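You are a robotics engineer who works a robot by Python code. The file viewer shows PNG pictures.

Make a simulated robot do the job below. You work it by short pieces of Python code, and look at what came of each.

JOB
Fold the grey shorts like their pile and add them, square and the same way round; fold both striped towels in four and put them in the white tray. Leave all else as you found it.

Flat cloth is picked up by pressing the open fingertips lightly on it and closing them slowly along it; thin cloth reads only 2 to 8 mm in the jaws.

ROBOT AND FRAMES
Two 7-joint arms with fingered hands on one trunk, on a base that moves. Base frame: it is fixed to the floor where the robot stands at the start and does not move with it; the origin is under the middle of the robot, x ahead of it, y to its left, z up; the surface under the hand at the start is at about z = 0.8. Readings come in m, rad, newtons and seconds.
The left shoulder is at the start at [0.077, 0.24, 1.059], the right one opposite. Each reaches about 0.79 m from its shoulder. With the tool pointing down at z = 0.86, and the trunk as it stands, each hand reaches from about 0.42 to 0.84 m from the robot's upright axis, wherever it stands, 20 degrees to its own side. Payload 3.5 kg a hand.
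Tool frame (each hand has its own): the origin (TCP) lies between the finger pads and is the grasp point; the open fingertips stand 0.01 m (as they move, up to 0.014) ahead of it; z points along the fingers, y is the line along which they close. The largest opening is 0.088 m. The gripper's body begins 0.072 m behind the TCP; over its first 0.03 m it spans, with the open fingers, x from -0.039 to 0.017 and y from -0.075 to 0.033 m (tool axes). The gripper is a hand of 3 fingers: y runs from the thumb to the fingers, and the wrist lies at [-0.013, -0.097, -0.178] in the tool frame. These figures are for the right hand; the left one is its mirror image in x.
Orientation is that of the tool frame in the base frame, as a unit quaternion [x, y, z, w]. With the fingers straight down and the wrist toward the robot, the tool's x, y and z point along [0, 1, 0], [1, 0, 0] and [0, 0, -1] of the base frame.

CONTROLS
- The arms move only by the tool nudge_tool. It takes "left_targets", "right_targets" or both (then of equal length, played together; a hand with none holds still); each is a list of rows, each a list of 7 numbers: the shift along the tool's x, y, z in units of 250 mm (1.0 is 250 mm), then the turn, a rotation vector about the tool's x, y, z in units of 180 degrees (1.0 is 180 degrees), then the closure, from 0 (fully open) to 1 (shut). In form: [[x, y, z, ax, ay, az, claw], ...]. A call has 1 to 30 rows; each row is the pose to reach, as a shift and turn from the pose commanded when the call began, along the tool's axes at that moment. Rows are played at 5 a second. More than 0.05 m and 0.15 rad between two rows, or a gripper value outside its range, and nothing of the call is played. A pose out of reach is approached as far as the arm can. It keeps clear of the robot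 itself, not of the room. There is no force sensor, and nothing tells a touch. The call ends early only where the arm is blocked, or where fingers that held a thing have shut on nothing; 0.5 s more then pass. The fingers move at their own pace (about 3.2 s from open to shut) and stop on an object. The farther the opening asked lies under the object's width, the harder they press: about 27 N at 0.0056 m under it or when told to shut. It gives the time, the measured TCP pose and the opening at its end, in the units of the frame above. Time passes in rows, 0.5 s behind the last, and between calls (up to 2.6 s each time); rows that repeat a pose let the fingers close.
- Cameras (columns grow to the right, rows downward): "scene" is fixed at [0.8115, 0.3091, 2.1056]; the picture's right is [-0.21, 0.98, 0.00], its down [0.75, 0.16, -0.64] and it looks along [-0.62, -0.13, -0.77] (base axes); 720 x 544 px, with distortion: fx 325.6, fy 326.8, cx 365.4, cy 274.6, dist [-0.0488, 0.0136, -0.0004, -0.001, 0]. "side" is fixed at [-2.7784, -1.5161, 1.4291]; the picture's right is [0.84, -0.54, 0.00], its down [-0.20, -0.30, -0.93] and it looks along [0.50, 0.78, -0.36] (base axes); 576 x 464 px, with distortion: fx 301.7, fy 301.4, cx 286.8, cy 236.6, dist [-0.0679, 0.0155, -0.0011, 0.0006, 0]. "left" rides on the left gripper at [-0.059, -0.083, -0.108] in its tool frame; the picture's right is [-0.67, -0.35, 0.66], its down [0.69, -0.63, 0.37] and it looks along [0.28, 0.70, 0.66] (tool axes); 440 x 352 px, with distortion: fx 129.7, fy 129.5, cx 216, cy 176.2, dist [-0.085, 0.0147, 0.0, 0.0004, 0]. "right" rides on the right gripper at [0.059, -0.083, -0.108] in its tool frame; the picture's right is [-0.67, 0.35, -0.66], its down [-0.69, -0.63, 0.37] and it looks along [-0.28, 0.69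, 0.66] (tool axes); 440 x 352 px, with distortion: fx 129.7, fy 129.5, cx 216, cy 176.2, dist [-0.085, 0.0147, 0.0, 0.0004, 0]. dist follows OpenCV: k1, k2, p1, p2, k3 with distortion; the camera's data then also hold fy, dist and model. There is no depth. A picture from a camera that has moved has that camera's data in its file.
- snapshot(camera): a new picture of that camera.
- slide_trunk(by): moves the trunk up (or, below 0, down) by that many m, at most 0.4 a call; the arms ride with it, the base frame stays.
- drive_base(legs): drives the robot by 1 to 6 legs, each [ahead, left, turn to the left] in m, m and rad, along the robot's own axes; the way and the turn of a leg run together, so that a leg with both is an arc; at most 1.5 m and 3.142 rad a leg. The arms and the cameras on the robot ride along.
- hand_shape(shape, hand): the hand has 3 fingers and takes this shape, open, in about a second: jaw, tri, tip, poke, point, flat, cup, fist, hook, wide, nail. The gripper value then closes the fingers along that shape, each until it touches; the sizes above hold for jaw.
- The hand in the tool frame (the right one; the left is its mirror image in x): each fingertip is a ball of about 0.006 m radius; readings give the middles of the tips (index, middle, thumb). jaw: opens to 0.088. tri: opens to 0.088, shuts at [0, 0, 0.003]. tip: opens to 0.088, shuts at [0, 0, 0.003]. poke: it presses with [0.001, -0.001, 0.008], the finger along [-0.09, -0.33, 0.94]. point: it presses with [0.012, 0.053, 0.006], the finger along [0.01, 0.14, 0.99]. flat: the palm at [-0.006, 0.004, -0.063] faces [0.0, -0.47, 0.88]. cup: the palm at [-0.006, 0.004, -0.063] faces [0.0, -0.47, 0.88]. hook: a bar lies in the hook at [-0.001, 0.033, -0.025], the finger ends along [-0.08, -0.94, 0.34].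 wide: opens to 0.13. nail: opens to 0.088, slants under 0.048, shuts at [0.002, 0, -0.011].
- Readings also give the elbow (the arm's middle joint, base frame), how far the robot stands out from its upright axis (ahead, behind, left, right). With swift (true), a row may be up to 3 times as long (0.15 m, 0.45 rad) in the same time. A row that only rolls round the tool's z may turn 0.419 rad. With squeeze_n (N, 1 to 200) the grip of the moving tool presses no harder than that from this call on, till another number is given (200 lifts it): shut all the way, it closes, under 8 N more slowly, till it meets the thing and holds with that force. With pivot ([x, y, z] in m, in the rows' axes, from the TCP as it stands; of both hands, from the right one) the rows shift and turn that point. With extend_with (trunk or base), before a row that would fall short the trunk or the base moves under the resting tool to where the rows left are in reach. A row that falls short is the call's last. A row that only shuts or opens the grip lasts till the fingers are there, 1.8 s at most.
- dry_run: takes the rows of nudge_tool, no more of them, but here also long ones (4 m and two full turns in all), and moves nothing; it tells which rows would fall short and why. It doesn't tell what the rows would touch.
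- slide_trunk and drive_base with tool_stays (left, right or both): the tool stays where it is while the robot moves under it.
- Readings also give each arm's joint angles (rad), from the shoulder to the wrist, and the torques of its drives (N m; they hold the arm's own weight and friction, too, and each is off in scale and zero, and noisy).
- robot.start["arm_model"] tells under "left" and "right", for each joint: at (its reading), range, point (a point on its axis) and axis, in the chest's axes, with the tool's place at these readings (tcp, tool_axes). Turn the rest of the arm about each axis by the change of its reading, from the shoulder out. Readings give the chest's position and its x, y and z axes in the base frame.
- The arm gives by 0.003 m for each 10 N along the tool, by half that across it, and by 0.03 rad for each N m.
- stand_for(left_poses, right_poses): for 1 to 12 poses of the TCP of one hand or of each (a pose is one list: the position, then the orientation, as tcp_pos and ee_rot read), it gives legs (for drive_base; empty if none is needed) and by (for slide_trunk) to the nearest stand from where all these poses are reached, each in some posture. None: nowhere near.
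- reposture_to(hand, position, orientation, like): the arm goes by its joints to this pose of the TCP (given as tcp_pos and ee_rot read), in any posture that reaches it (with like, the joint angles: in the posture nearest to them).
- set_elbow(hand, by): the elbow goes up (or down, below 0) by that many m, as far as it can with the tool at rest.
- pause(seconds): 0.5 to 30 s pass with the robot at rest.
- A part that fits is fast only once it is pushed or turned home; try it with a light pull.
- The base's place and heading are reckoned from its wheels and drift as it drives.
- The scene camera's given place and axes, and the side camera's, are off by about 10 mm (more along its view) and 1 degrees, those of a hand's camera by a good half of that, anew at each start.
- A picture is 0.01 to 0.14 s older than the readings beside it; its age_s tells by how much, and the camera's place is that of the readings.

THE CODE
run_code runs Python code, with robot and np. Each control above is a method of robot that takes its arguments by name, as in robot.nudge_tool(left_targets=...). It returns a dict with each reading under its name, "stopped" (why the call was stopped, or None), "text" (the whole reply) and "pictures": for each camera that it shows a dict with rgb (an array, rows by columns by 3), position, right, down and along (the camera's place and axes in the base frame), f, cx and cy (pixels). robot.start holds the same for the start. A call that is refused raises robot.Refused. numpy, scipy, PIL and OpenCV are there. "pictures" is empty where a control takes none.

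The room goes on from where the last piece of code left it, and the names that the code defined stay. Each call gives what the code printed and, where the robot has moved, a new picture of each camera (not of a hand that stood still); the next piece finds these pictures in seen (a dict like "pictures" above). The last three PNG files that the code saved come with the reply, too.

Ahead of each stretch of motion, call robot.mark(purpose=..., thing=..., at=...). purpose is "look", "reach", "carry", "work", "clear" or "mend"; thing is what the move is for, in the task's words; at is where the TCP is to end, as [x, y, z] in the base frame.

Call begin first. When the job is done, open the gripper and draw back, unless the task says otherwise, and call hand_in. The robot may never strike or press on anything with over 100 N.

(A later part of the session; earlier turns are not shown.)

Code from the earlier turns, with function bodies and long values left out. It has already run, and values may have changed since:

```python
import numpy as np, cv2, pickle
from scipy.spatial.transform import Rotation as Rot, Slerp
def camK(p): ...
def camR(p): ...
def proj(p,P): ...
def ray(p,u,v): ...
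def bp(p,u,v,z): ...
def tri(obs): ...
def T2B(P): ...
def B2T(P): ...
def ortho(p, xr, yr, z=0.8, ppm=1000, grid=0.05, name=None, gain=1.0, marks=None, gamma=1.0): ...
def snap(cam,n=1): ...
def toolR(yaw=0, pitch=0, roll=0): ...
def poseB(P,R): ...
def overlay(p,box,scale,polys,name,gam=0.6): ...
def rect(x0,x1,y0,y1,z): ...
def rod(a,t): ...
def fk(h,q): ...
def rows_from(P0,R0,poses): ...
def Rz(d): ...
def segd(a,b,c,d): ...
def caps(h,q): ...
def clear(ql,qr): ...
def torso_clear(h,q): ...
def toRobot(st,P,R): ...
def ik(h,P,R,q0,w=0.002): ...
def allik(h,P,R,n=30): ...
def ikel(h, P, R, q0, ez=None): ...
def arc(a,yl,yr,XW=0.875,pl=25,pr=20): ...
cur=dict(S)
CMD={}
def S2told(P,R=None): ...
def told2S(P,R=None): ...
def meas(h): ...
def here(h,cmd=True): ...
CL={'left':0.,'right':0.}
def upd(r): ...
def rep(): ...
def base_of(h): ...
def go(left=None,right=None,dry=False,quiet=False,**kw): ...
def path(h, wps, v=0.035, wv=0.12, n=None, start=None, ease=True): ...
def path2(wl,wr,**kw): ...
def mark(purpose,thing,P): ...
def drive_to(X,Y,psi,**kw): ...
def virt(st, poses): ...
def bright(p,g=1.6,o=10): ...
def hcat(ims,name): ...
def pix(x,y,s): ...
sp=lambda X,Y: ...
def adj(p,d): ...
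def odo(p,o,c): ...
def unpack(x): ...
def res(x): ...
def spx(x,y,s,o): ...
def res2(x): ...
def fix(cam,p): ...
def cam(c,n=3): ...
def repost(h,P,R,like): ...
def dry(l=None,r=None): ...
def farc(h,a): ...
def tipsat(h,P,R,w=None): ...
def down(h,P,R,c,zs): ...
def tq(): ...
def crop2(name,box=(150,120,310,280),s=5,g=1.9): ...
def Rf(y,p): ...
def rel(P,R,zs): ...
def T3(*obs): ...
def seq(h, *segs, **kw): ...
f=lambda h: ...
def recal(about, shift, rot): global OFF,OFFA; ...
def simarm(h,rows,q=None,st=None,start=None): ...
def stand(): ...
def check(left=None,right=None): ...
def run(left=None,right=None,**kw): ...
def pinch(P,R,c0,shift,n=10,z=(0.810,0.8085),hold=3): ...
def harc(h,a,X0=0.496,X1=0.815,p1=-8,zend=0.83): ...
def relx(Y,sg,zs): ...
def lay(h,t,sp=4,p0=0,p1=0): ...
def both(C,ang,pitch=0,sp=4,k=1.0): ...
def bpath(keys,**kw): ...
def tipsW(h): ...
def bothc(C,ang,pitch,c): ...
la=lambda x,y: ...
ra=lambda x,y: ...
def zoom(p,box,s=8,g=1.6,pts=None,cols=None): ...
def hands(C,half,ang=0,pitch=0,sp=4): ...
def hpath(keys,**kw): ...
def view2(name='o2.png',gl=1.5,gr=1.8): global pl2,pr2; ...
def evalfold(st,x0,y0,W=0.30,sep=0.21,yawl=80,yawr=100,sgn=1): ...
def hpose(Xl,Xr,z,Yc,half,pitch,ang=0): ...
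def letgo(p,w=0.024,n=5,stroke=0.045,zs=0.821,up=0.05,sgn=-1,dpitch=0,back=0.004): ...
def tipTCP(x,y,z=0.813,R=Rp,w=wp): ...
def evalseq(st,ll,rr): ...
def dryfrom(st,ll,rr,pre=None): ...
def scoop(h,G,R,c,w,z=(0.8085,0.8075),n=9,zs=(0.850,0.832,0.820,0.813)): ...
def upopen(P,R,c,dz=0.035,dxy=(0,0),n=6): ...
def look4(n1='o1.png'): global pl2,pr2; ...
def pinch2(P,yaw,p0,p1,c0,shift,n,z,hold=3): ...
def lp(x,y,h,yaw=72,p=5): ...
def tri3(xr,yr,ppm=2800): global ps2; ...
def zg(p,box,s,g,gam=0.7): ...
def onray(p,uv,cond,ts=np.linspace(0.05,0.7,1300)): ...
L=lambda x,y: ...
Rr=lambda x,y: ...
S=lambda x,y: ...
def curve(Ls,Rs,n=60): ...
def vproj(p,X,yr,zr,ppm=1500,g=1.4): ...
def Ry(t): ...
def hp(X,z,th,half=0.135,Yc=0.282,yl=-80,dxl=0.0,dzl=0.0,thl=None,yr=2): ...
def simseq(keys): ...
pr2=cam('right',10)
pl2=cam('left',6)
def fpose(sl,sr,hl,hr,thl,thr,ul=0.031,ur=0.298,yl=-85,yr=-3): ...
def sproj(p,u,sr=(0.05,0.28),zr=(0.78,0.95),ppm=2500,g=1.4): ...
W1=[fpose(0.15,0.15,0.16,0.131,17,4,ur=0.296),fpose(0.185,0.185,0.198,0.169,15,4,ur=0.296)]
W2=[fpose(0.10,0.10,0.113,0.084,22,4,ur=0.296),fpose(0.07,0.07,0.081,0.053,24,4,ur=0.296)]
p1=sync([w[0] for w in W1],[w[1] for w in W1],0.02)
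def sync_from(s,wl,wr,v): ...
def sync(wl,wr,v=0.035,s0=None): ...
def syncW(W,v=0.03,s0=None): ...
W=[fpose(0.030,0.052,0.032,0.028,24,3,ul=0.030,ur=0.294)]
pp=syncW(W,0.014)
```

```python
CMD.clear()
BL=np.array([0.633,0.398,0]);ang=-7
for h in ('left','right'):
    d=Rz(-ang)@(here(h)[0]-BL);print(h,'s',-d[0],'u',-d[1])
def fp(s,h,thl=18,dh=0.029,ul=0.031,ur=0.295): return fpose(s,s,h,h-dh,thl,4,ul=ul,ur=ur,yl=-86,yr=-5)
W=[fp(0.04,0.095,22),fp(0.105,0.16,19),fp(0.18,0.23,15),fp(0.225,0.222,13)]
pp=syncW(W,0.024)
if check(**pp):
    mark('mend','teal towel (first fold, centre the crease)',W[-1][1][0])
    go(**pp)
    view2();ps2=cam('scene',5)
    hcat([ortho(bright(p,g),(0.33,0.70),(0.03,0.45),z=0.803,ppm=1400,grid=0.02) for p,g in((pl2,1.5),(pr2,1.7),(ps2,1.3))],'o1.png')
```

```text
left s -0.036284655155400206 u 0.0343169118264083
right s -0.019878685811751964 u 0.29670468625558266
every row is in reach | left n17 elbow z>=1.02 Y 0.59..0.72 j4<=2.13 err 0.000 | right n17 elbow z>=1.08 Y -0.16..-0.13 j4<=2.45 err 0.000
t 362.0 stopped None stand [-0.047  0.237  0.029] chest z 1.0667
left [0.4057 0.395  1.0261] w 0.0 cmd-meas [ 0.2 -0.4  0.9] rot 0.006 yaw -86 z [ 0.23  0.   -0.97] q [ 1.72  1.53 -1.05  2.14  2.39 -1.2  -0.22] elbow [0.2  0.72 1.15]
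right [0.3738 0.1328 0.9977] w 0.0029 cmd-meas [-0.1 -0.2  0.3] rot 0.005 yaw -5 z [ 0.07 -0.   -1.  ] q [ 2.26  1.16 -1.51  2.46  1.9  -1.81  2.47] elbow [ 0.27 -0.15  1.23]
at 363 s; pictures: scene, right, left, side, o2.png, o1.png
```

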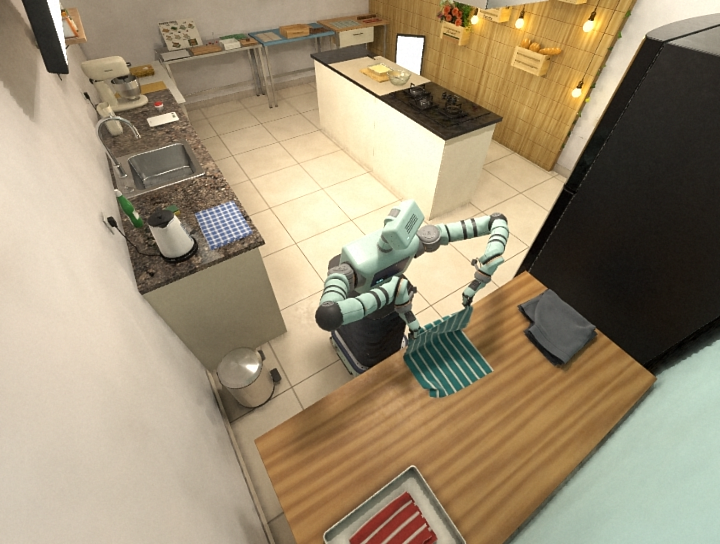

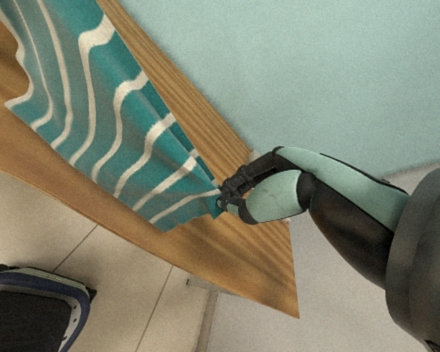

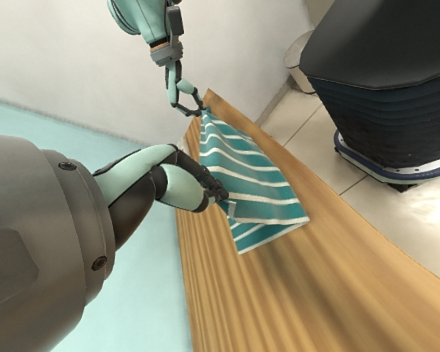

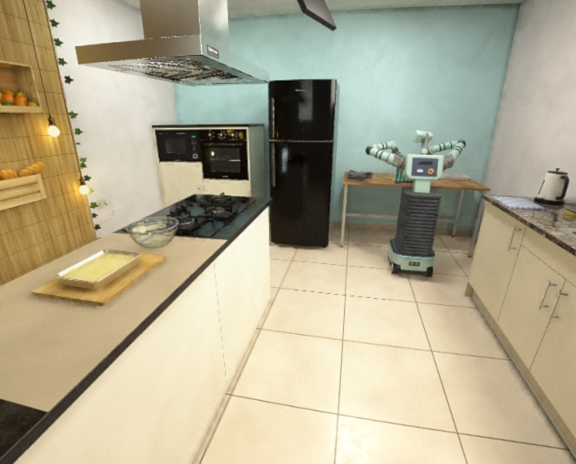

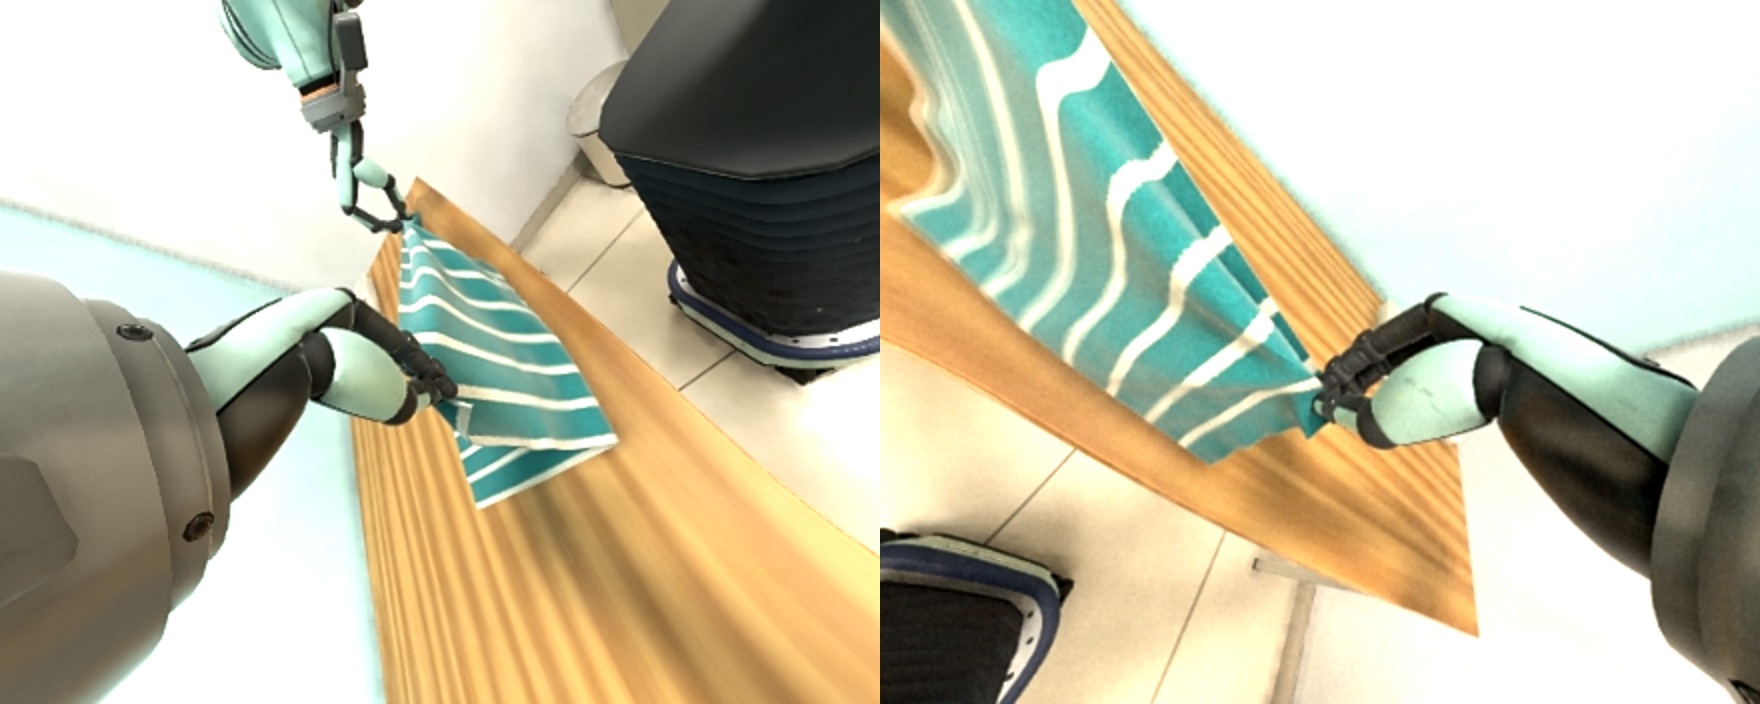

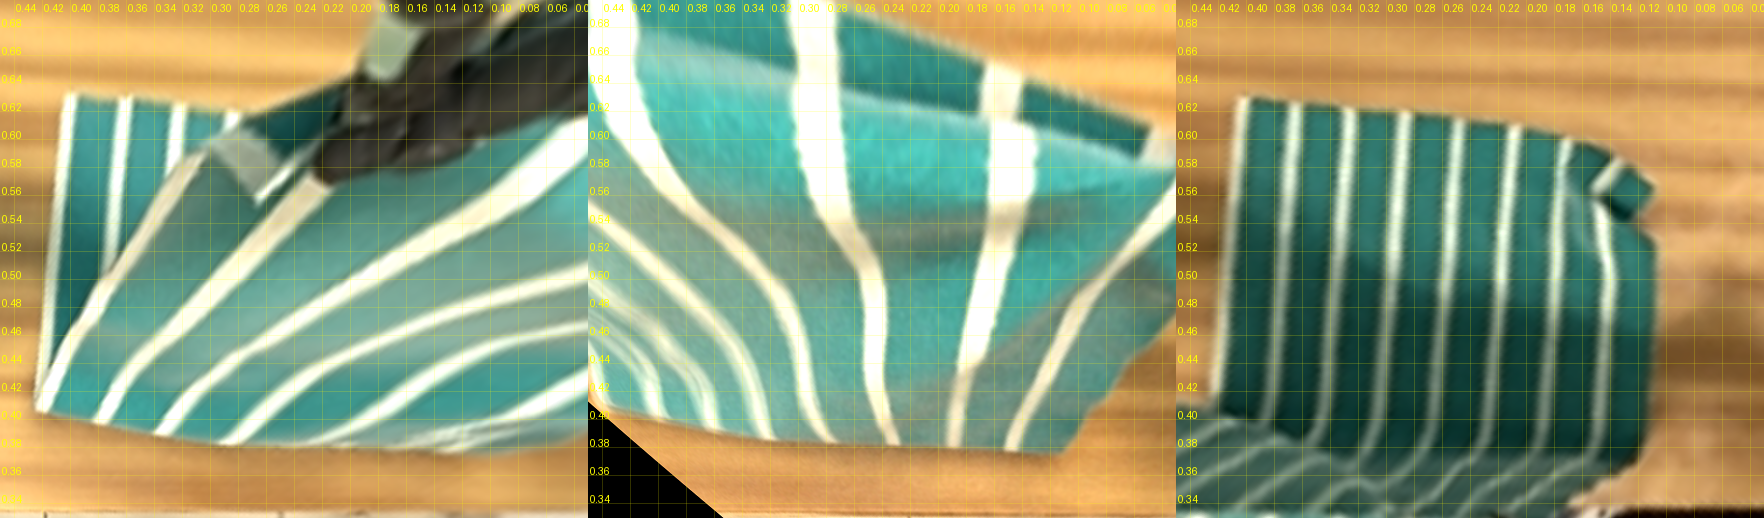

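```python
BL=np.array([0.631,0.405,0]);ang=-5.8
k=dict(ul=0.030,ur=0.294,yl=-86,yr=-5)
W=[fpose(0.186,0.19,0.203,0.174,15,4,**k),fpose(0.098,0.104,0.114,0.085,22,4,**k),fpose(0.052,0.073,0.062,0.048,24,3,**k)]
print([np.linalg.norm(w[0][0]-w[1][0]).round(4) for w in W])
pp=syncW(W,0.018)
if check(**pp):
    mark('work','teal towel (first fold)',W[-1][1][0])
    go(**pp)
    view2();ps2=cam('scene',5)
    hcat([ortho(bright(p,g),(0.33,0.70),(0.03,0.45),z=0.806,ppm=1400,grid=0.02) for p,g in((pl2,1.5),(pr2,1.7),(ps2,1.3))],'o1.png')
    hcat([sproj(pl2,u,sr=(0.0,0.27),ppm=2100) for u in (0.083,0.162,0.24)],'o3.png')
```

```text
[np.float64(0.2656), np.float64(0.2657), np.float64(0.2652)]
every row is in reach | left n16 elbow z>=1.05 Y 0.67..0.72 j4<=2.11 err 0.000 | right n16 elbow z>=1.11 Y -0.15..-0.14 j4<=2.43 err 0.000
t 367.0 stopped None stand [-0.045  0.237  0.029] chest z 1.0649
left [0.576  0.3808 0.867 ] w 0.0 cmd-meas [ 0.2 -0.3 -0. ] rot 0.003 yaw -86 z [ 0.41  0.   -0.91] q [ 1.46  1.11 -1.17  1.62  1.97 -0.87 -0.68] elbow [0.29 0.67 1.06]
right [0.529  0.1203 0.8529] w 0.0029 cmd-meas [-0.3 -0.4  0.1] rot 0.004 yaw -5 z [ 0.05  0.   -1.  ] q [ 1.78  0.99 -1.58  1.95  1.3  -1.46  2.08] elbow [ 0.32 -0.14  1.11]
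at 367 s; pictures: scene, right, left, side, o2.png, o1.png, o3.png
```

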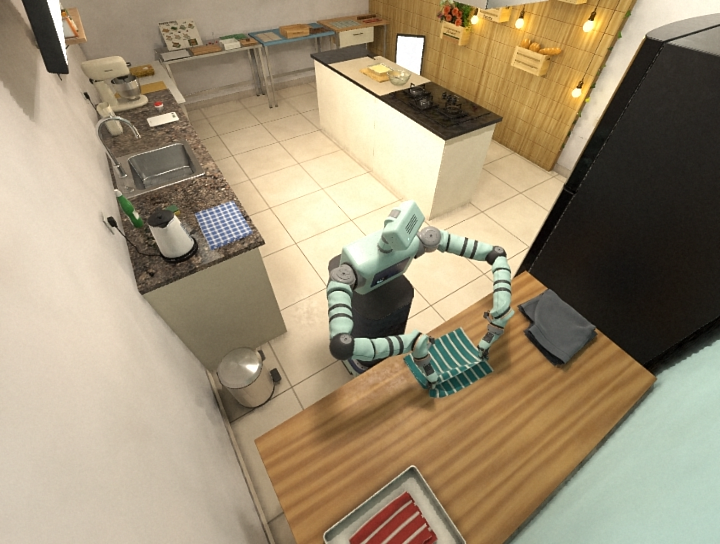

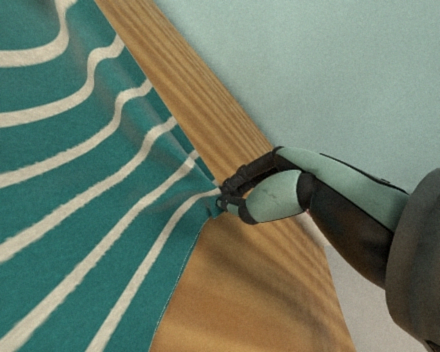

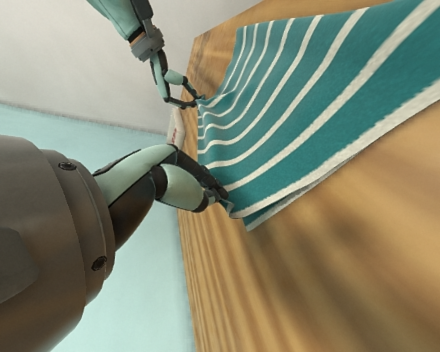

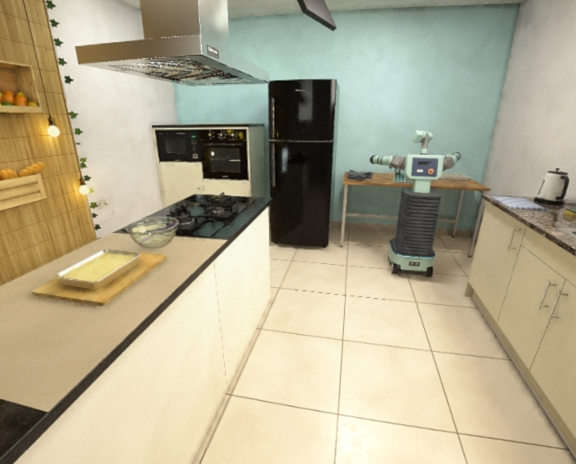

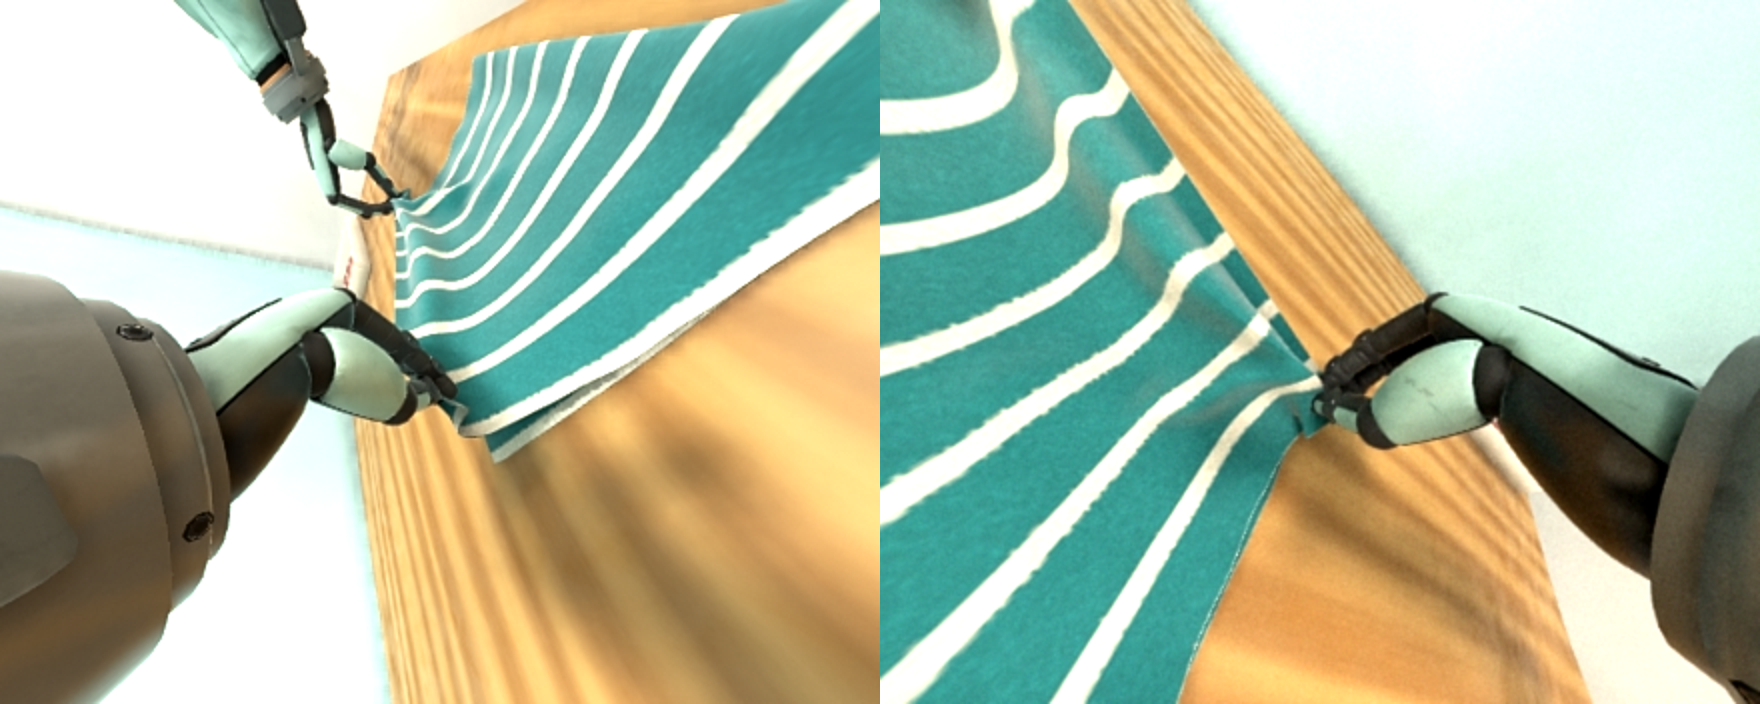

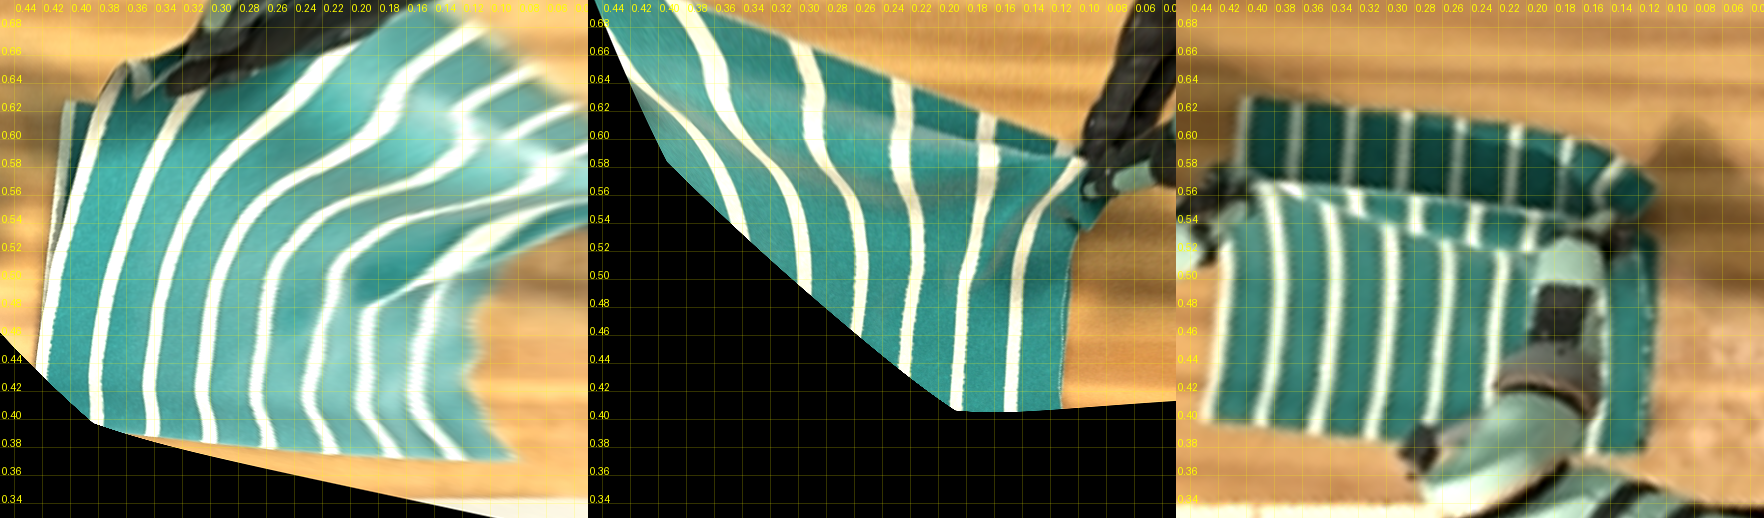

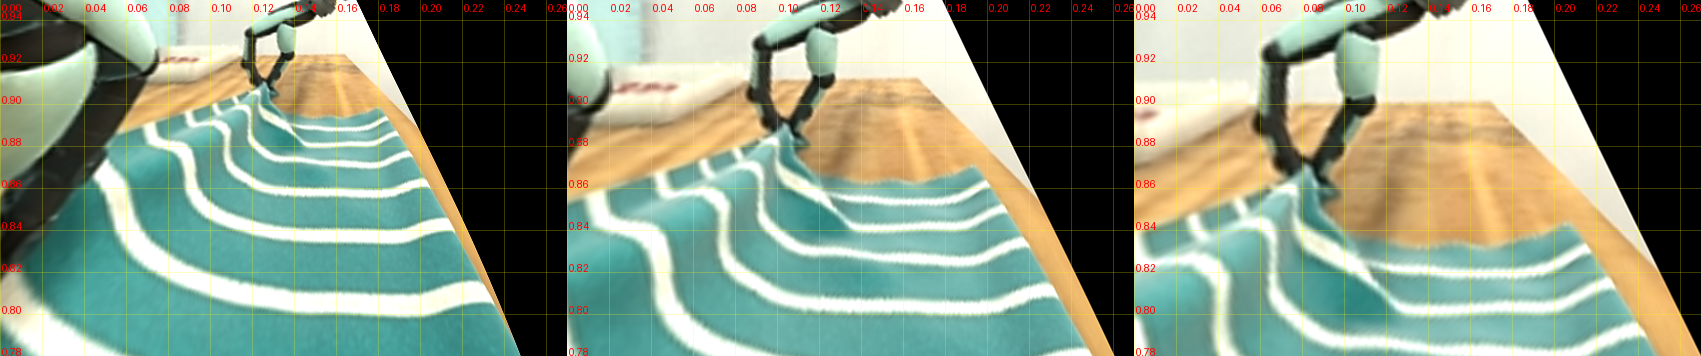

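```python
a_=Rz(ang)@np.array([1,0,0.]);e_=Rz(ang)@np.array([0,-1,0.])
W=[fpose(0.037,0.062,0.030,0.026,21,2,**k),fpose(0.032,0.058,0.013,0.013,18,1,**k)]
pp=syncW(W,0.012)
(PL,RL,_),(PR,RR,_)=W[-1]
cl=1-0.026/0.088;cr=1-0.036/0.088
L=[];Rr=[]
for i in range(1,7):
    t=i/6;L.append((PL-e_*0.012*t,RL,1+(cl-1)*t));Rr.append((PR+a_*0.018*t-[0,0,0.001*t],RR,1+(cr-1)*t))
QL=L[-1][0];QR=Rr[-1][0]
for i in range(1,5):
    t=i/4;q=QL+(-e_*0.03+a_*0.014)*t;q[2]=QL[2]+(0.8205-QL[2])*min(1,2*t);L.append((q,RL,cl))
    q=QR+a_*0.04*t;q[2]=QR[2]+(0.824-QR[2])*min(1,2*t);Rr.append((q,RR,cr))
for dz in (0.018,0.045,0.07):
    L.append((L[9][0]+[0,0.003,dz],RL,cl));Rr.append((Rr[9][0]+[0.003,0,dz],RR,cr))
if check(pp['left']+L,pp['right']+Rr):
    mark('work','teal towel (first fold)',PR)
    go(**pp,quiet=True)
    mark('clear','teal towel (first fold)',Rr[-1][0])
    go(L,Rr)
    view2();ps2=cam('scene',5)
    hcat([ortho(bright(p,g),(0.33,0.70),(0.03,0.47),z=0.806,ppm=1350,grid=0.02) for p,g in((pl2,1.5),(pr2,1.7),(ps2,1.3))],'o1.png')
```

```text
every row is in reach | left n19 elbow z>=1.02 Y 0.64..0.66 j4<=1.60 err 0.000 | right n19 elbow z>=1.08 Y -0.14..-0.12 j4<=1.94 err 0.000
t 372.4 stopped None stand [-0.046  0.237  0.033] chest z 1.0666
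left [0.6146 0.4221 0.8906] w 0.0254 cmd-meas [-0.2 -0.4 -0.1] rot 0.005 yaw -86 z [ 0.31 -0.   -0.95] q [ 1.5   1.04 -1.1   1.28  2.28 -1.16 -0.86] elbow [0.3  0.65 1.06]
right [0.605  0.1131 0.8941] w 0.0349 cmd-meas [-0.7 -0.6 -0.1] rot 0.003 yaw -5 z [ 0.02 -0.   -1.  ] q [ 1.83  0.92 -1.52  1.59  1.46 -1.35  1.71] elbow [ 0.33 -0.12  1.12]
at 372 s; pictures: scene, right, left, side, o2.png, o1.png
```

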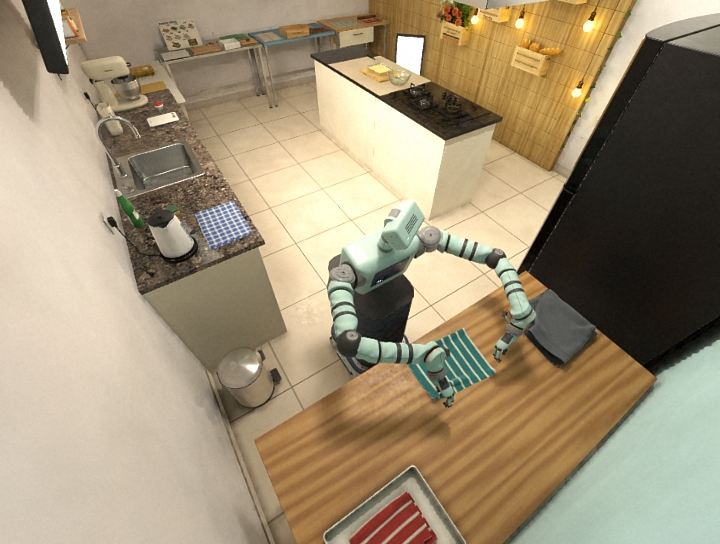

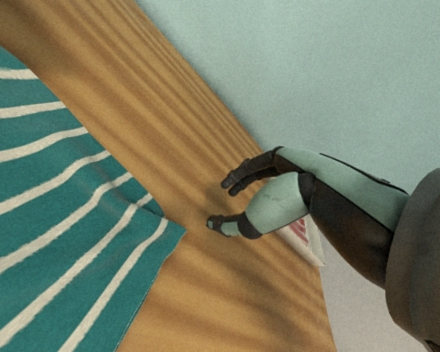

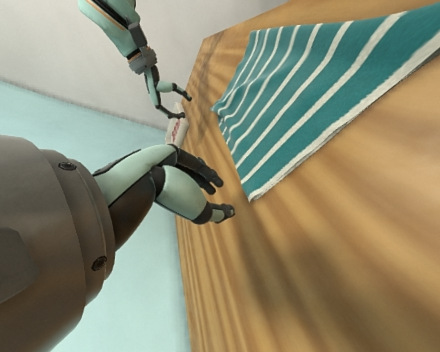

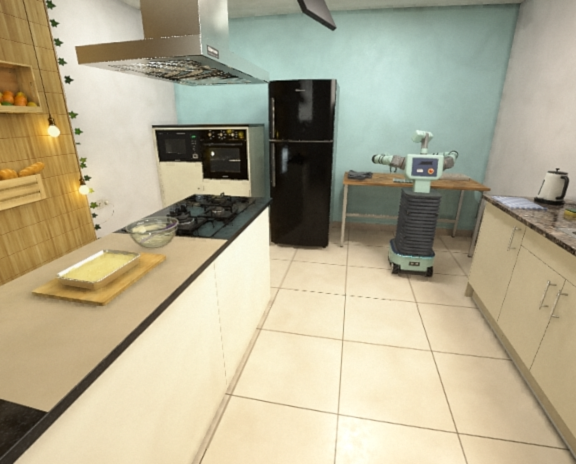

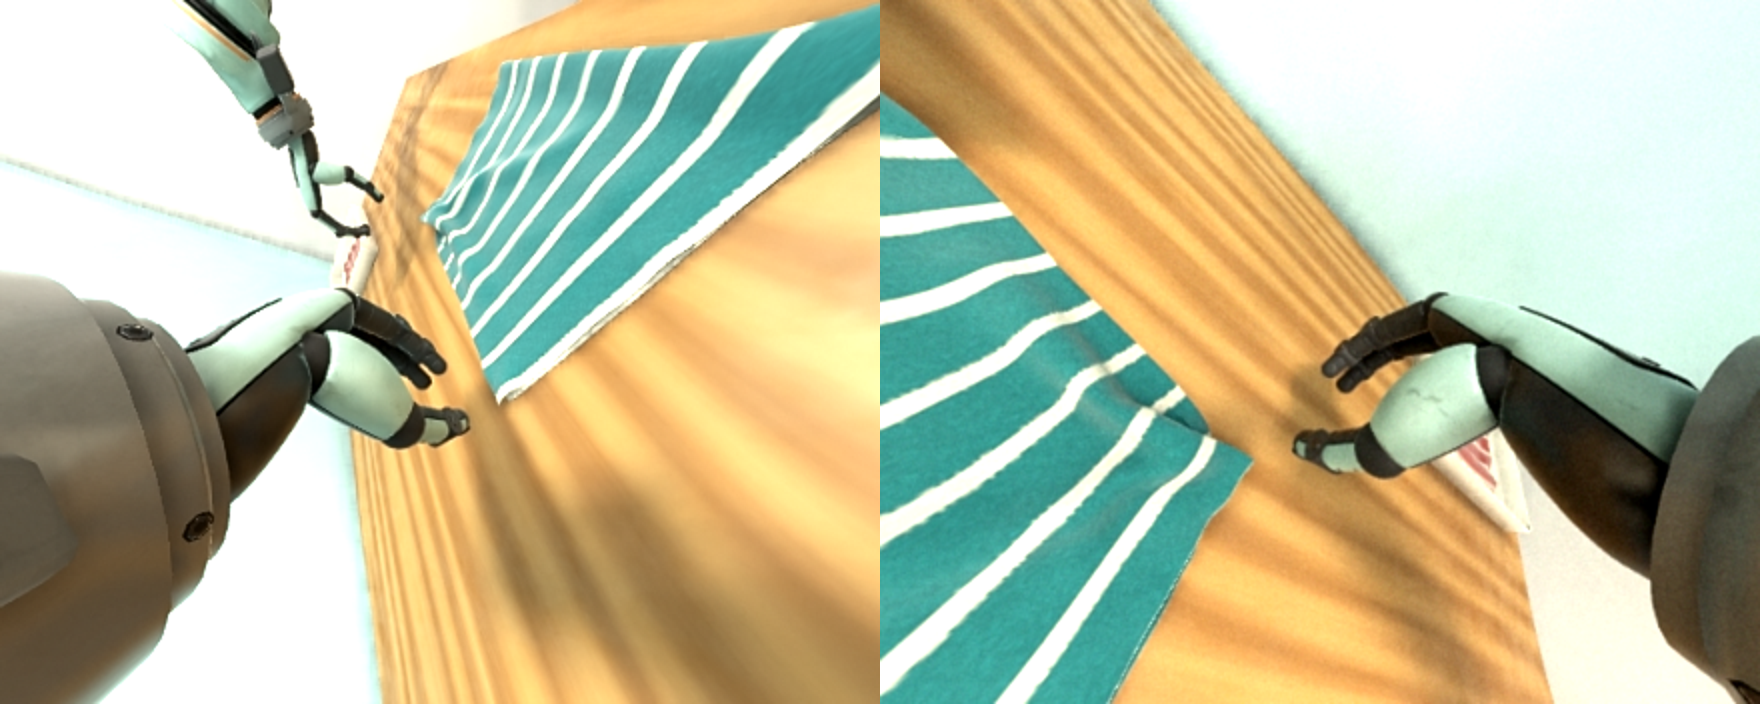

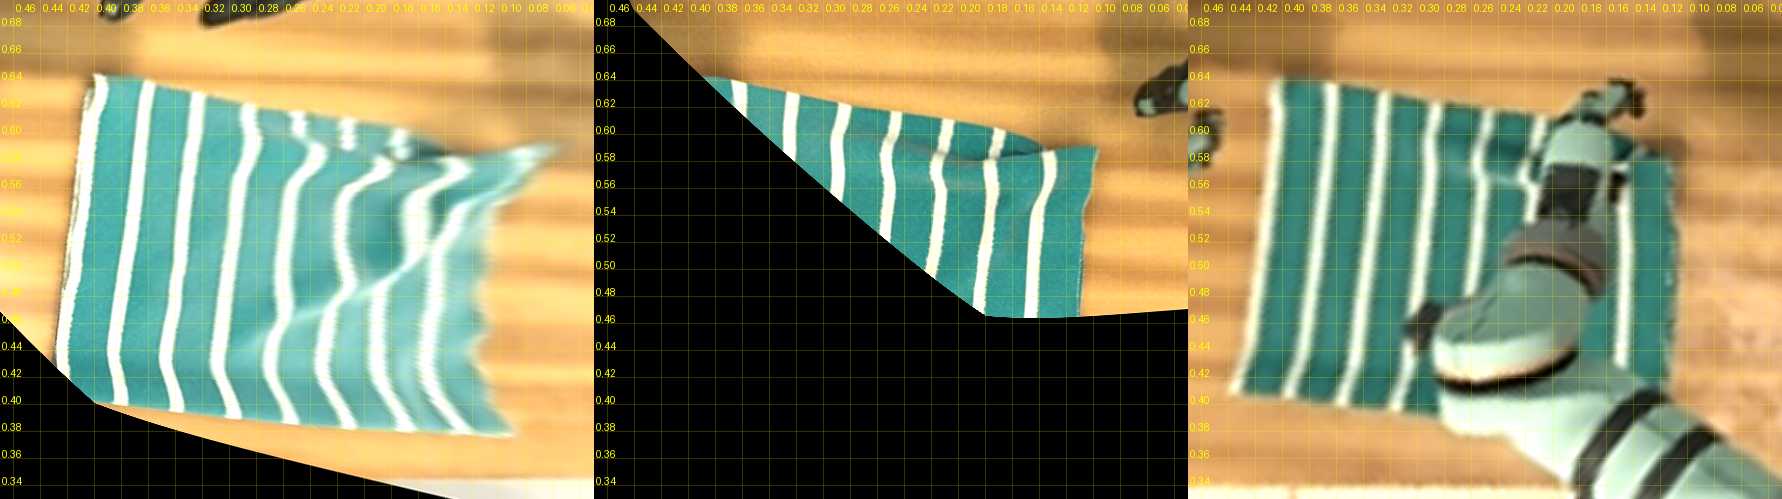

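```python
print({k_:v for k_,v in cur.items() if 'stand' in k_ or 'out' in k_})
ortho(bright(ps2,1.0),(-0.6,0.4),(-0.8,0.7),z=0.12,ppm=700,grid=0.1,name='o1.png')
def f2seq(yl=64,yr=86):
    ll=[(np.array([x,y,z]),toolR(yl,p),1) for x,y,z,p in [(0.397,0.12,0.88,8),(0.397,0.12,0.812,8),(0.40,0.16,0.86,8),(0.41,0.26,0.95,5),(0.422,0.37,0.86,-5),(0.427,0.41,0.82,-13),(0.432,0.46,0.83,3),(0.432,0.46,0.89,3)]]
    rr=[(np.array([x,y,z]),toolR(yr,p),1) for x,y,z,p in [(0.565,0.12,0.88,3),(0.565,0.12,0.812,3),(0.57,0.16,0.86,5),(0.58,0.25,0.95,5),(0.592,0.35,0.86,-5),(0.597,0.385,0.82,-13),(0.602,0.44,0.83,3),(0.602,0.44,0.89,3)]]
    return path('left',ll[1:],start=ll[0]),path('right',rr[1:],start=rr[0],n=len(path('left',ll[1:],start=ll[0])))
ll,rr=f2seq()
for st in [(-0.01,-0.083,52),(0.02,-0.12,55),(0.05,-0.15,58),(0.0,-0.05,48),(-0.03,-0.02,45),(-0.05,0.03,40),(0.03,-0.12,50)]:
    print(st,evalseq(st,ll,rr))
```

```text
{'stands out': [0.71, 0.25, 0.48, 0.43], "left joints allow a turn about the tool's z of": [1.222, -0.524], "right joints allow a turn about the tool's z of": [1.571, -1.92]}
(-0.01, -0.083, 52) l err 0.000 el 1.09 j2 -0.22..0.35 j4 0.80..1.51 j7 1.60..2.78 | r err 0.013 el 1.04 j2 0.42..1.74 j4 0.20..2.01 j7 -0.40..0.15 clr 0.026
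(0.02, -0.12, 55) l err 0.000 el 1.08 j2 -0.13..0.38 j4 0.77..1.62 j7 1.50..2.82 | r err 0.014 el 1.04 j2 0.41..1.72 j4 0.20..2.08 j7 -0.32..0.52 clr 0.026
(0.05, -0.15, 58) l err 0.000 el 1.08 j2 -0.06..0.43 j4 0.74..1.72 j7 1.40..2.85 | r err 0.011 el 1.04 j2 0.40..1.71 j4 0.20..2.15 j7 -0.25..0.84 clr 0.028
(0.0, -0.05, 48) l err 0.000 el 1.12 j2 -0.23..0.49 j4 1.15..1.62 j7 1.84..2.87 | r err 0.000 el 1.04 j2 0.39..1.72 j4 0.25..2.05 j7 -0.36..0.17 clr 0.030
(-0.03, -0.02, 45) l err 0.000 el 1.12 j2 -0.30..0.45 j4 1.10..1.50 j7 1.90..2.82 | r err 0.007 el 1.04 j2 0.37..1.70 j4 0.20..1.94 j7 -0.47..-0.03 clr 0.029
(-0.05, 0.03, 40) l err 0.000 el 1.13 j2 -0.37..0.47 j4 1.13..1.45 j7 2.07..2.82 | r err 0.006 el 1.04 j2 0.36..1.67 j4 0.20..1.86 j7 -0.59..-0.20 clr 0.029
(0.03, -0.12, 50) l err 0.000 el 1.11 j2 -0.03..0.58 j4 1.07..1.77 j7 1.66..2.94 | r err 0.027 el 1.04 j2 0.30..1.56 j4 0.20..2.05 j7 -0.30..0.61 clr 0.020
at 372 s; pictures: o1.png
```

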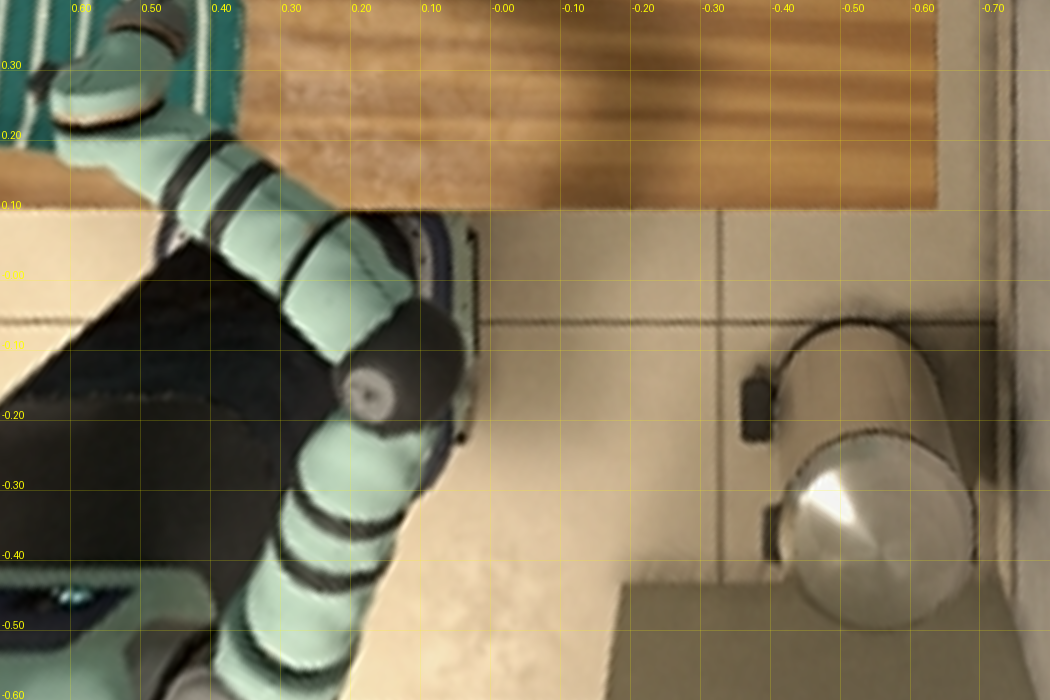

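```python
for st in [(0.02,-0.05,52),(0.04,-0.07,55),(0.03,-0.04,56),(0.05,-0.05,60),(0.0,-0.03,52)]:
    print(st,evalseq(st,ll,rr))
    pre=(path('left',virt(st,ll[:1])),path('right',virt(st,rr[:1])))
    n=max(len(pre[0]),len(pre[1]))
    pre=(path('left',virt(st,ll[:1]),n=8),path('right',virt(st,rr[:1]),n=8))
    print('   ',dryfrom(st,ll,rr,pre))
```

```text
(0.02, -0.05, 52) l err 0.000 el 1.13 j2 -0.28..0.43 j4 1.15..1.65 j7 1.82..2.86 | r err 0.000 el 1.07 j2 0.72..1.86 j4 0.82..2.18 j7 -0.05..0.31 clr 0.030
    left hand would fall short: row 8, 9, 10, 11, 12 (row 8: the arm would meet the robot's body; short by 0.029 m and 0.105 rad
(0.04, -0.07, 55) l err 0.000 el 1.13 j2 -0.25..0.42 j4 1.13..1.70 j7 1.75..2.88 | r err 0.000 el 1.07 j2 0.77..1.90 j4 0.90..2.25 j7 0.06..0.57 clr 0.030
    left hand would fall short: row 8, 9, 10, 11, 12 (row 8: the arm would meet the robot's body; short by 0.023 m and 0.07 rad
(0.03, -0.04, 56) l err 0.000 el 1.13 j2 -0.35..0.33 j4 1.12..1.62 j7 1.79..2.80 | r err 0.000 el 1.08 j2 0.93..2.04 j4 1.10..2.27 j7 0.11..0.38 clr 0.021
    left hand would fall short: row 7, 8, 9, 10, 11, 12, 13 (row 7: the arm would meet the robot's body; short by 0.015 m and 0.052 rad
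(0.05, -0.05, 60) l err 0.000 el 1.13 j2 -0.36..0.28 j4 1.09..1.65 j7 1.73..2.80 | r err 0.000 el 1.10 j2 1.03..2.14 j4 1.24..2.36 j7 0.27..0.50 clr 0.008
    left hand would fall short: row 7, 8, 9, 10, 11, 12, 13 (row 7: the arm would meet the robot's body; short by 0.015 m and 0.052 rad
(0.0, -0.03, 52) l err 0.000 el 1.12 j2 -0.35..0.34 j4 1.06..1.52 j7 1.81..2.78 | r err 0.000 el 1.07 j2 0.78..1.92 j4 0.86..2.13 j7 -0.11..0.19 clr 0.030
    left hand would fall short: row 8, 9, 10, 11, 12, 13 (row 8: the arm would meet the robot's body; short by 0.034 m and 0.122 rad
at 372 s; pictures: scene, side
```

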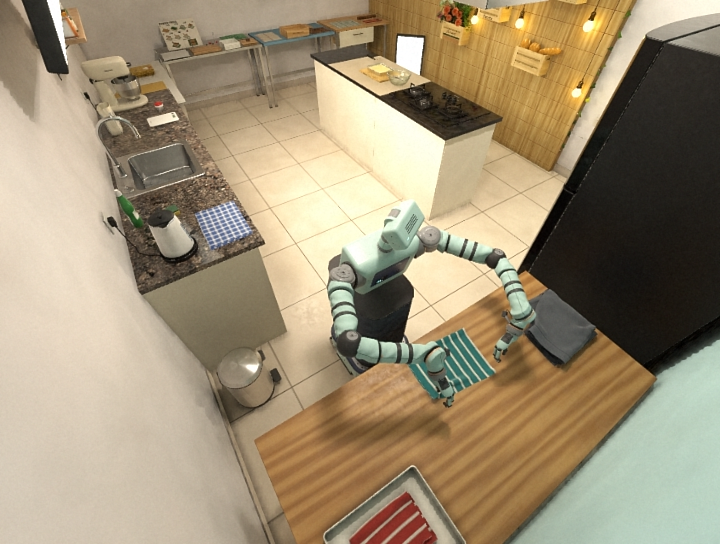

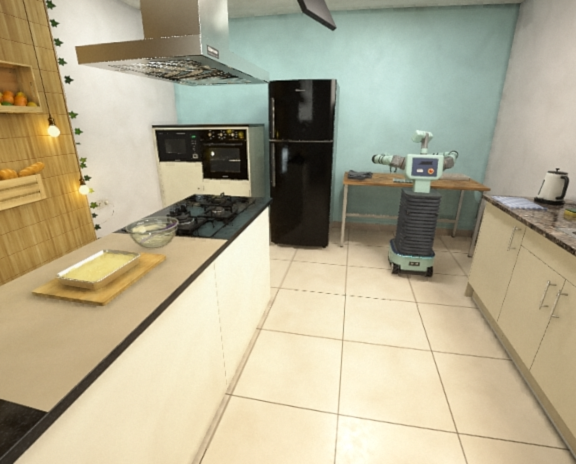

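```python
def f2seq(yl=64,yr=86,rol=0,ror=0,pe=-10):
    ll=[(np.array([x,y,z]),toolR(yl,p,rol*f),1) for x,y,z,p,f in [(0.397,0.12,0.88,8,1),(0.397,0.12,0.812,8,1),(0.40,0.16,0.86,8,1),(0.41,0.26,0.95,5,.5),(0.422,0.37,0.86,-5,0),(0.427,0.41,0.82,pe,0),(0.432,0.46,0.83,3,0),(0.432,0.46,0.89,3,0)]]
    rr=[(np.array([x,y,z]),toolR(yr,p,ror*f),1) for x,y,z,p,f in [(0.565,0.12,0.88,3,0),(0.565,0.12,0.812,3,0),(0.57,0.16,0.86,5,0),(0.58,0.25,0.95,5,.5),(0.592,0.35,0.86,-5,1),(0.597,0.385,0.82,pe,1),(0.602,0.44,0.83,3,1),(0.602,0.44,0.89,3,1)]]
    return path('left',ll[1:],start=ll[0]),path('right',rr[1:],start=rr[0],n=len(path('left',ll[1:],start=ll[0])))
def pedal(st):
    return np.round(Rz(-st[2])@np.array([-0.09-st[0],-0.36-st[1],0]),3)[:2]
for st,kw in [((0.04,-0.08,48),{}),((0.05,-0.09,52),{}),((0.06,-0.10,54),{}),((0.04,-0.07,52),dict(rol=-8)),((0.04,-0.07,52),dict(yl=56)),((0.05,-0.08,50),dict(yl=60,rol=-4))]:
    ll,rr=f2seq(**kw)
    print(st,kw,pedal(st),evalseq(st,ll,rr))
    pre=(path('left',virt(st,ll[:1]),n=8),path('right',virt(st,rr[:1]),n=8))
    print('   ',dryfrom(st,ll,rr,pre))
```

```text
(0.04, -0.08, 48) {} [-0.295 -0.091] l err 0.000 el 1.16 j2 -0.15..0.61 j4 1.36..1.83 j7 1.95..2.97 | r err 0.001 el 1.04 j2 0.31..1.64 j4 0.26..2.15 j7 -0.26..0.61 clr 0.032
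    left hand would fall short: row 8, 9, 10, 11, 12 (row 8: the arm would meet the robot's body; short by 0.025 m and 0.105 rad; another posture of the arm reaches the last pose // right hand would fall short: row 25 (row 25: the arm is stretched; short by 0.019 m and 0.07 rad; another posture of the arm reaches the last pose
(0.05, -0.09, 52) {} [-0.299 -0.056] l err 0.000 el 1.14 j2 -0.14..0.56 j4 1.28..1.81 j7 1.87..2.97 | r err 0.000 el 1.05 j2 0.55..1.73 j4 0.63..2.21 j7 -0.04..0.73 clr 0.032
    left hand would fall short: row 8, 9, 10, 11, 12 (row 8: the arm would meet the robot's body; short by 0.019 m and 0.07 rad; another posture of the arm reaches the last pose
(0.06, -0.1, 54) {} [-0.299 -0.031] l err 0.000 el 1.13 j2 -0.14..0.54 j4 1.25..1.83 j7 1.83..2.97 | r err 0.000 el 1.06 j2 0.60..1.76 j4 0.71..2.25 j7 0.03..0.84 clr 0.032
    left hand would fall short: row 8, 9, 10, 11, 12 (row 8: the arm would meet the robot's body; short by 0.016 m and 0.052 rad; another posture of the arm reaches the last pose
(0.04, -0.07, 52) {'rol': -8} [-0.309 -0.076] l err 0.003 el 1.17 j2 -0.32..0.39 j4 1.27..1.84 j7 1.83..2.97 | r err 0.000 el 1.06 j2 0.65..1.80 j4 0.78..2.22 j7 -0.00..0.59 clr 0.032
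    left hand would fall short: row 7, 8, 9, 10, 11, 12, 13 (row 7: joint 7 at its end (1 is at the shoulder); short by 0.008 m and 0.035 rad; another posture of the arm reaches the last pose
(0.04, -0.07, 52) {'yl': 56} [-0.309 -0.076] l err 0.000 el 1.14 j2 -0.16..0.56 j4 1.31..1.82 j7 1.77..2.91 | r err 0.000 el 1.06 j2 0.65..1.80 j4 0.78..2.22 j7 -0.00..0.59 clr 0.044
    left hand would fall short: row 10, 11 (row 10: the arm would meet the robot's body; short by 0.028 m and 0.0 rad; another posture of the arm reaches the last pose
(0.05, -0.08, 50) {'yl': 60, 'rol': -4} [-0.304 -0.073] l err 0.000 el 1.18 j2 -0.26..0.49 j4 1.37..1.91 j7 1.79..2.97 | r err 0.000 el 1.05 j2 0.52..1.70 j4 0.63..2.21 j7 -0.05..0.71 clr 0.038
    left hand would fall short: row 8, 9, 10, 11, 12 (row 8: the arm would meet the robot's body; short by 0.023 m and 0.087 rad; another posture of the arm reaches the last pose
at 372 s; pictures: scene, side
```

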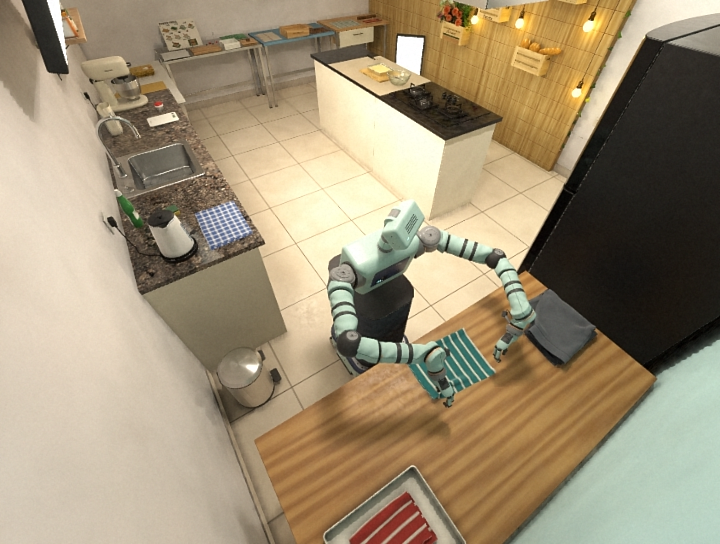

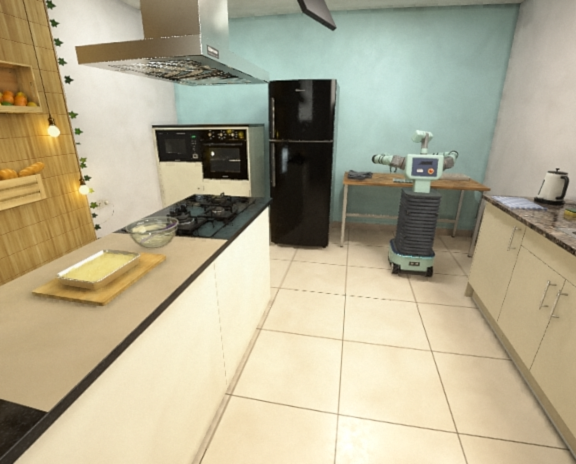

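```python
for st,kw in [((-0.04,-0.03,46),dict(yl=60)),((-0.02,-0.04,48),dict(yl=60)),((-0.01,-0.05,48),dict(yl=60)),((-0.02,-0.035,46),dict(yl=62)),((-0.05,0.0,42),dict(yl=60,yr=82))]:
    ll,rr=f2seq(**kw)
    print(st,kw,pedal(st),evalseq(st,ll,rr))
    pre=(path('left',virt(st,ll[:1]),n=8),path('right',virt(st,rr[:1]),n=8))
    print('   ',dryfrom(st,ll,rr,pre))
```

```text
(-0.04, -0.03, 46) {'yl': 60} [-0.272 -0.193] l err 0.000 el 1.11 j2 -0.28..0.42 j4 1.05..1.47 j7 1.83..2.75 | r err 0.015 el 1.04 j2 0.40..1.69 j4 0.20..1.90 j7 -0.48..-0.07 clr 0.035
    left hand would fall short: row 8, 9, 10, 11, 12 (row 8: the arm would meet the robot's body; short by 0.027 m and 0.105 rad; another posture of the arm reaches the last pose // right hand would fall short: row 23, 24, 25, 26, 27, 28 (row 23: the arm is stretched; short by 0.005 m and 0.0 rad
(-0.02, -0.04, 48) {'yl': 60} [-0.285 -0.162] l err 0.000 el 1.12 j2 -0.26..0.44 j4 1.11..1.55 j7 1.83..2.78 | r err 0.003 el 1.04 j2 0.40..1.74 j4 0.20..1.99 j7 -0.43..0.05 clr 0.038
    left hand would fall short: row 8, 9, 10, 11, 12 (row 8: the arm would meet the robot's body; short by 0.021 m and 0.07 rad; another posture of the arm reaches the last pose // right hand would fall short: row 24, 25, 26, 27, 28 (row 24: the arm is stretched; short by 0.005 m and 0.017 rad
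(-0.01, -0.05, 48) {'yl': 60} [-0.284 -0.148] l err 0.000 el 1.12 j2 -0.22..0.48 j4 1.15..1.61 j7 1.84..2.82 | r err 0.004 el 1.04 j2 0.38..1.72 j4 0.20..2.02 j7 -0.41..0.11 clr 0.038
    left hand would fall short: row 8, 9, 10, 11 (row 8: the arm would meet the robot's body; short by 0.014 m and 0.052 rad; another posture of the arm reaches the last pose // right hand would fall short: row 24, 25, 26, 27, 28 (row 24: the arm is stretched; short by 0.007 m and 0.017 rad
(-0.02, -0.035, 46) {'yl': 62} [-0.282 -0.175] l err 0.000 el 1.13 j2 -0.25..0.48 j4 1.17..1.56 j7 1.93..2.83 | r err 0.007 el 1.04 j2 0.37..1.69 j4 0.20..1.98 j7 -0.44..0.04 clr 0.035
    left hand would fall short: row 8, 9, 10, 11, 12 (row 8: the arm would meet the robot's body; short by 0.02 m and 0.087 rad; another posture of the arm reaches the last pose // right hand would fall short: row 24, 25, 26, 27, 28 (row 24: the arm is stretched; short by 0.015 m and 0.035 rad
(-0.05, 0.0, 42) {'yl': 60, 'yr': 82} [-0.271 -0.241] l err 0.000 el 1.13 j2 -0.30..0.48 j4 1.18..1.47 j7 1.98..2.77 | r err 0.012 el 1.04 j2 0.35..1.65 j4 0.20..1.88 j7 -0.43..-0.02 clr 0.032
    left hand would fall short: row 8, 9, 10, 11, 12 (row 8: the arm would meet the robot's body; short by 0.029 m and 0.105 rad; another posture of the arm reaches the last pose // right hand would fall short: row 24, 25, 26, 27, 28 (row 24: the arm is stretched; short by 0.031 m and 0.07 rad
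at 372 s; pictures: scene, side
```

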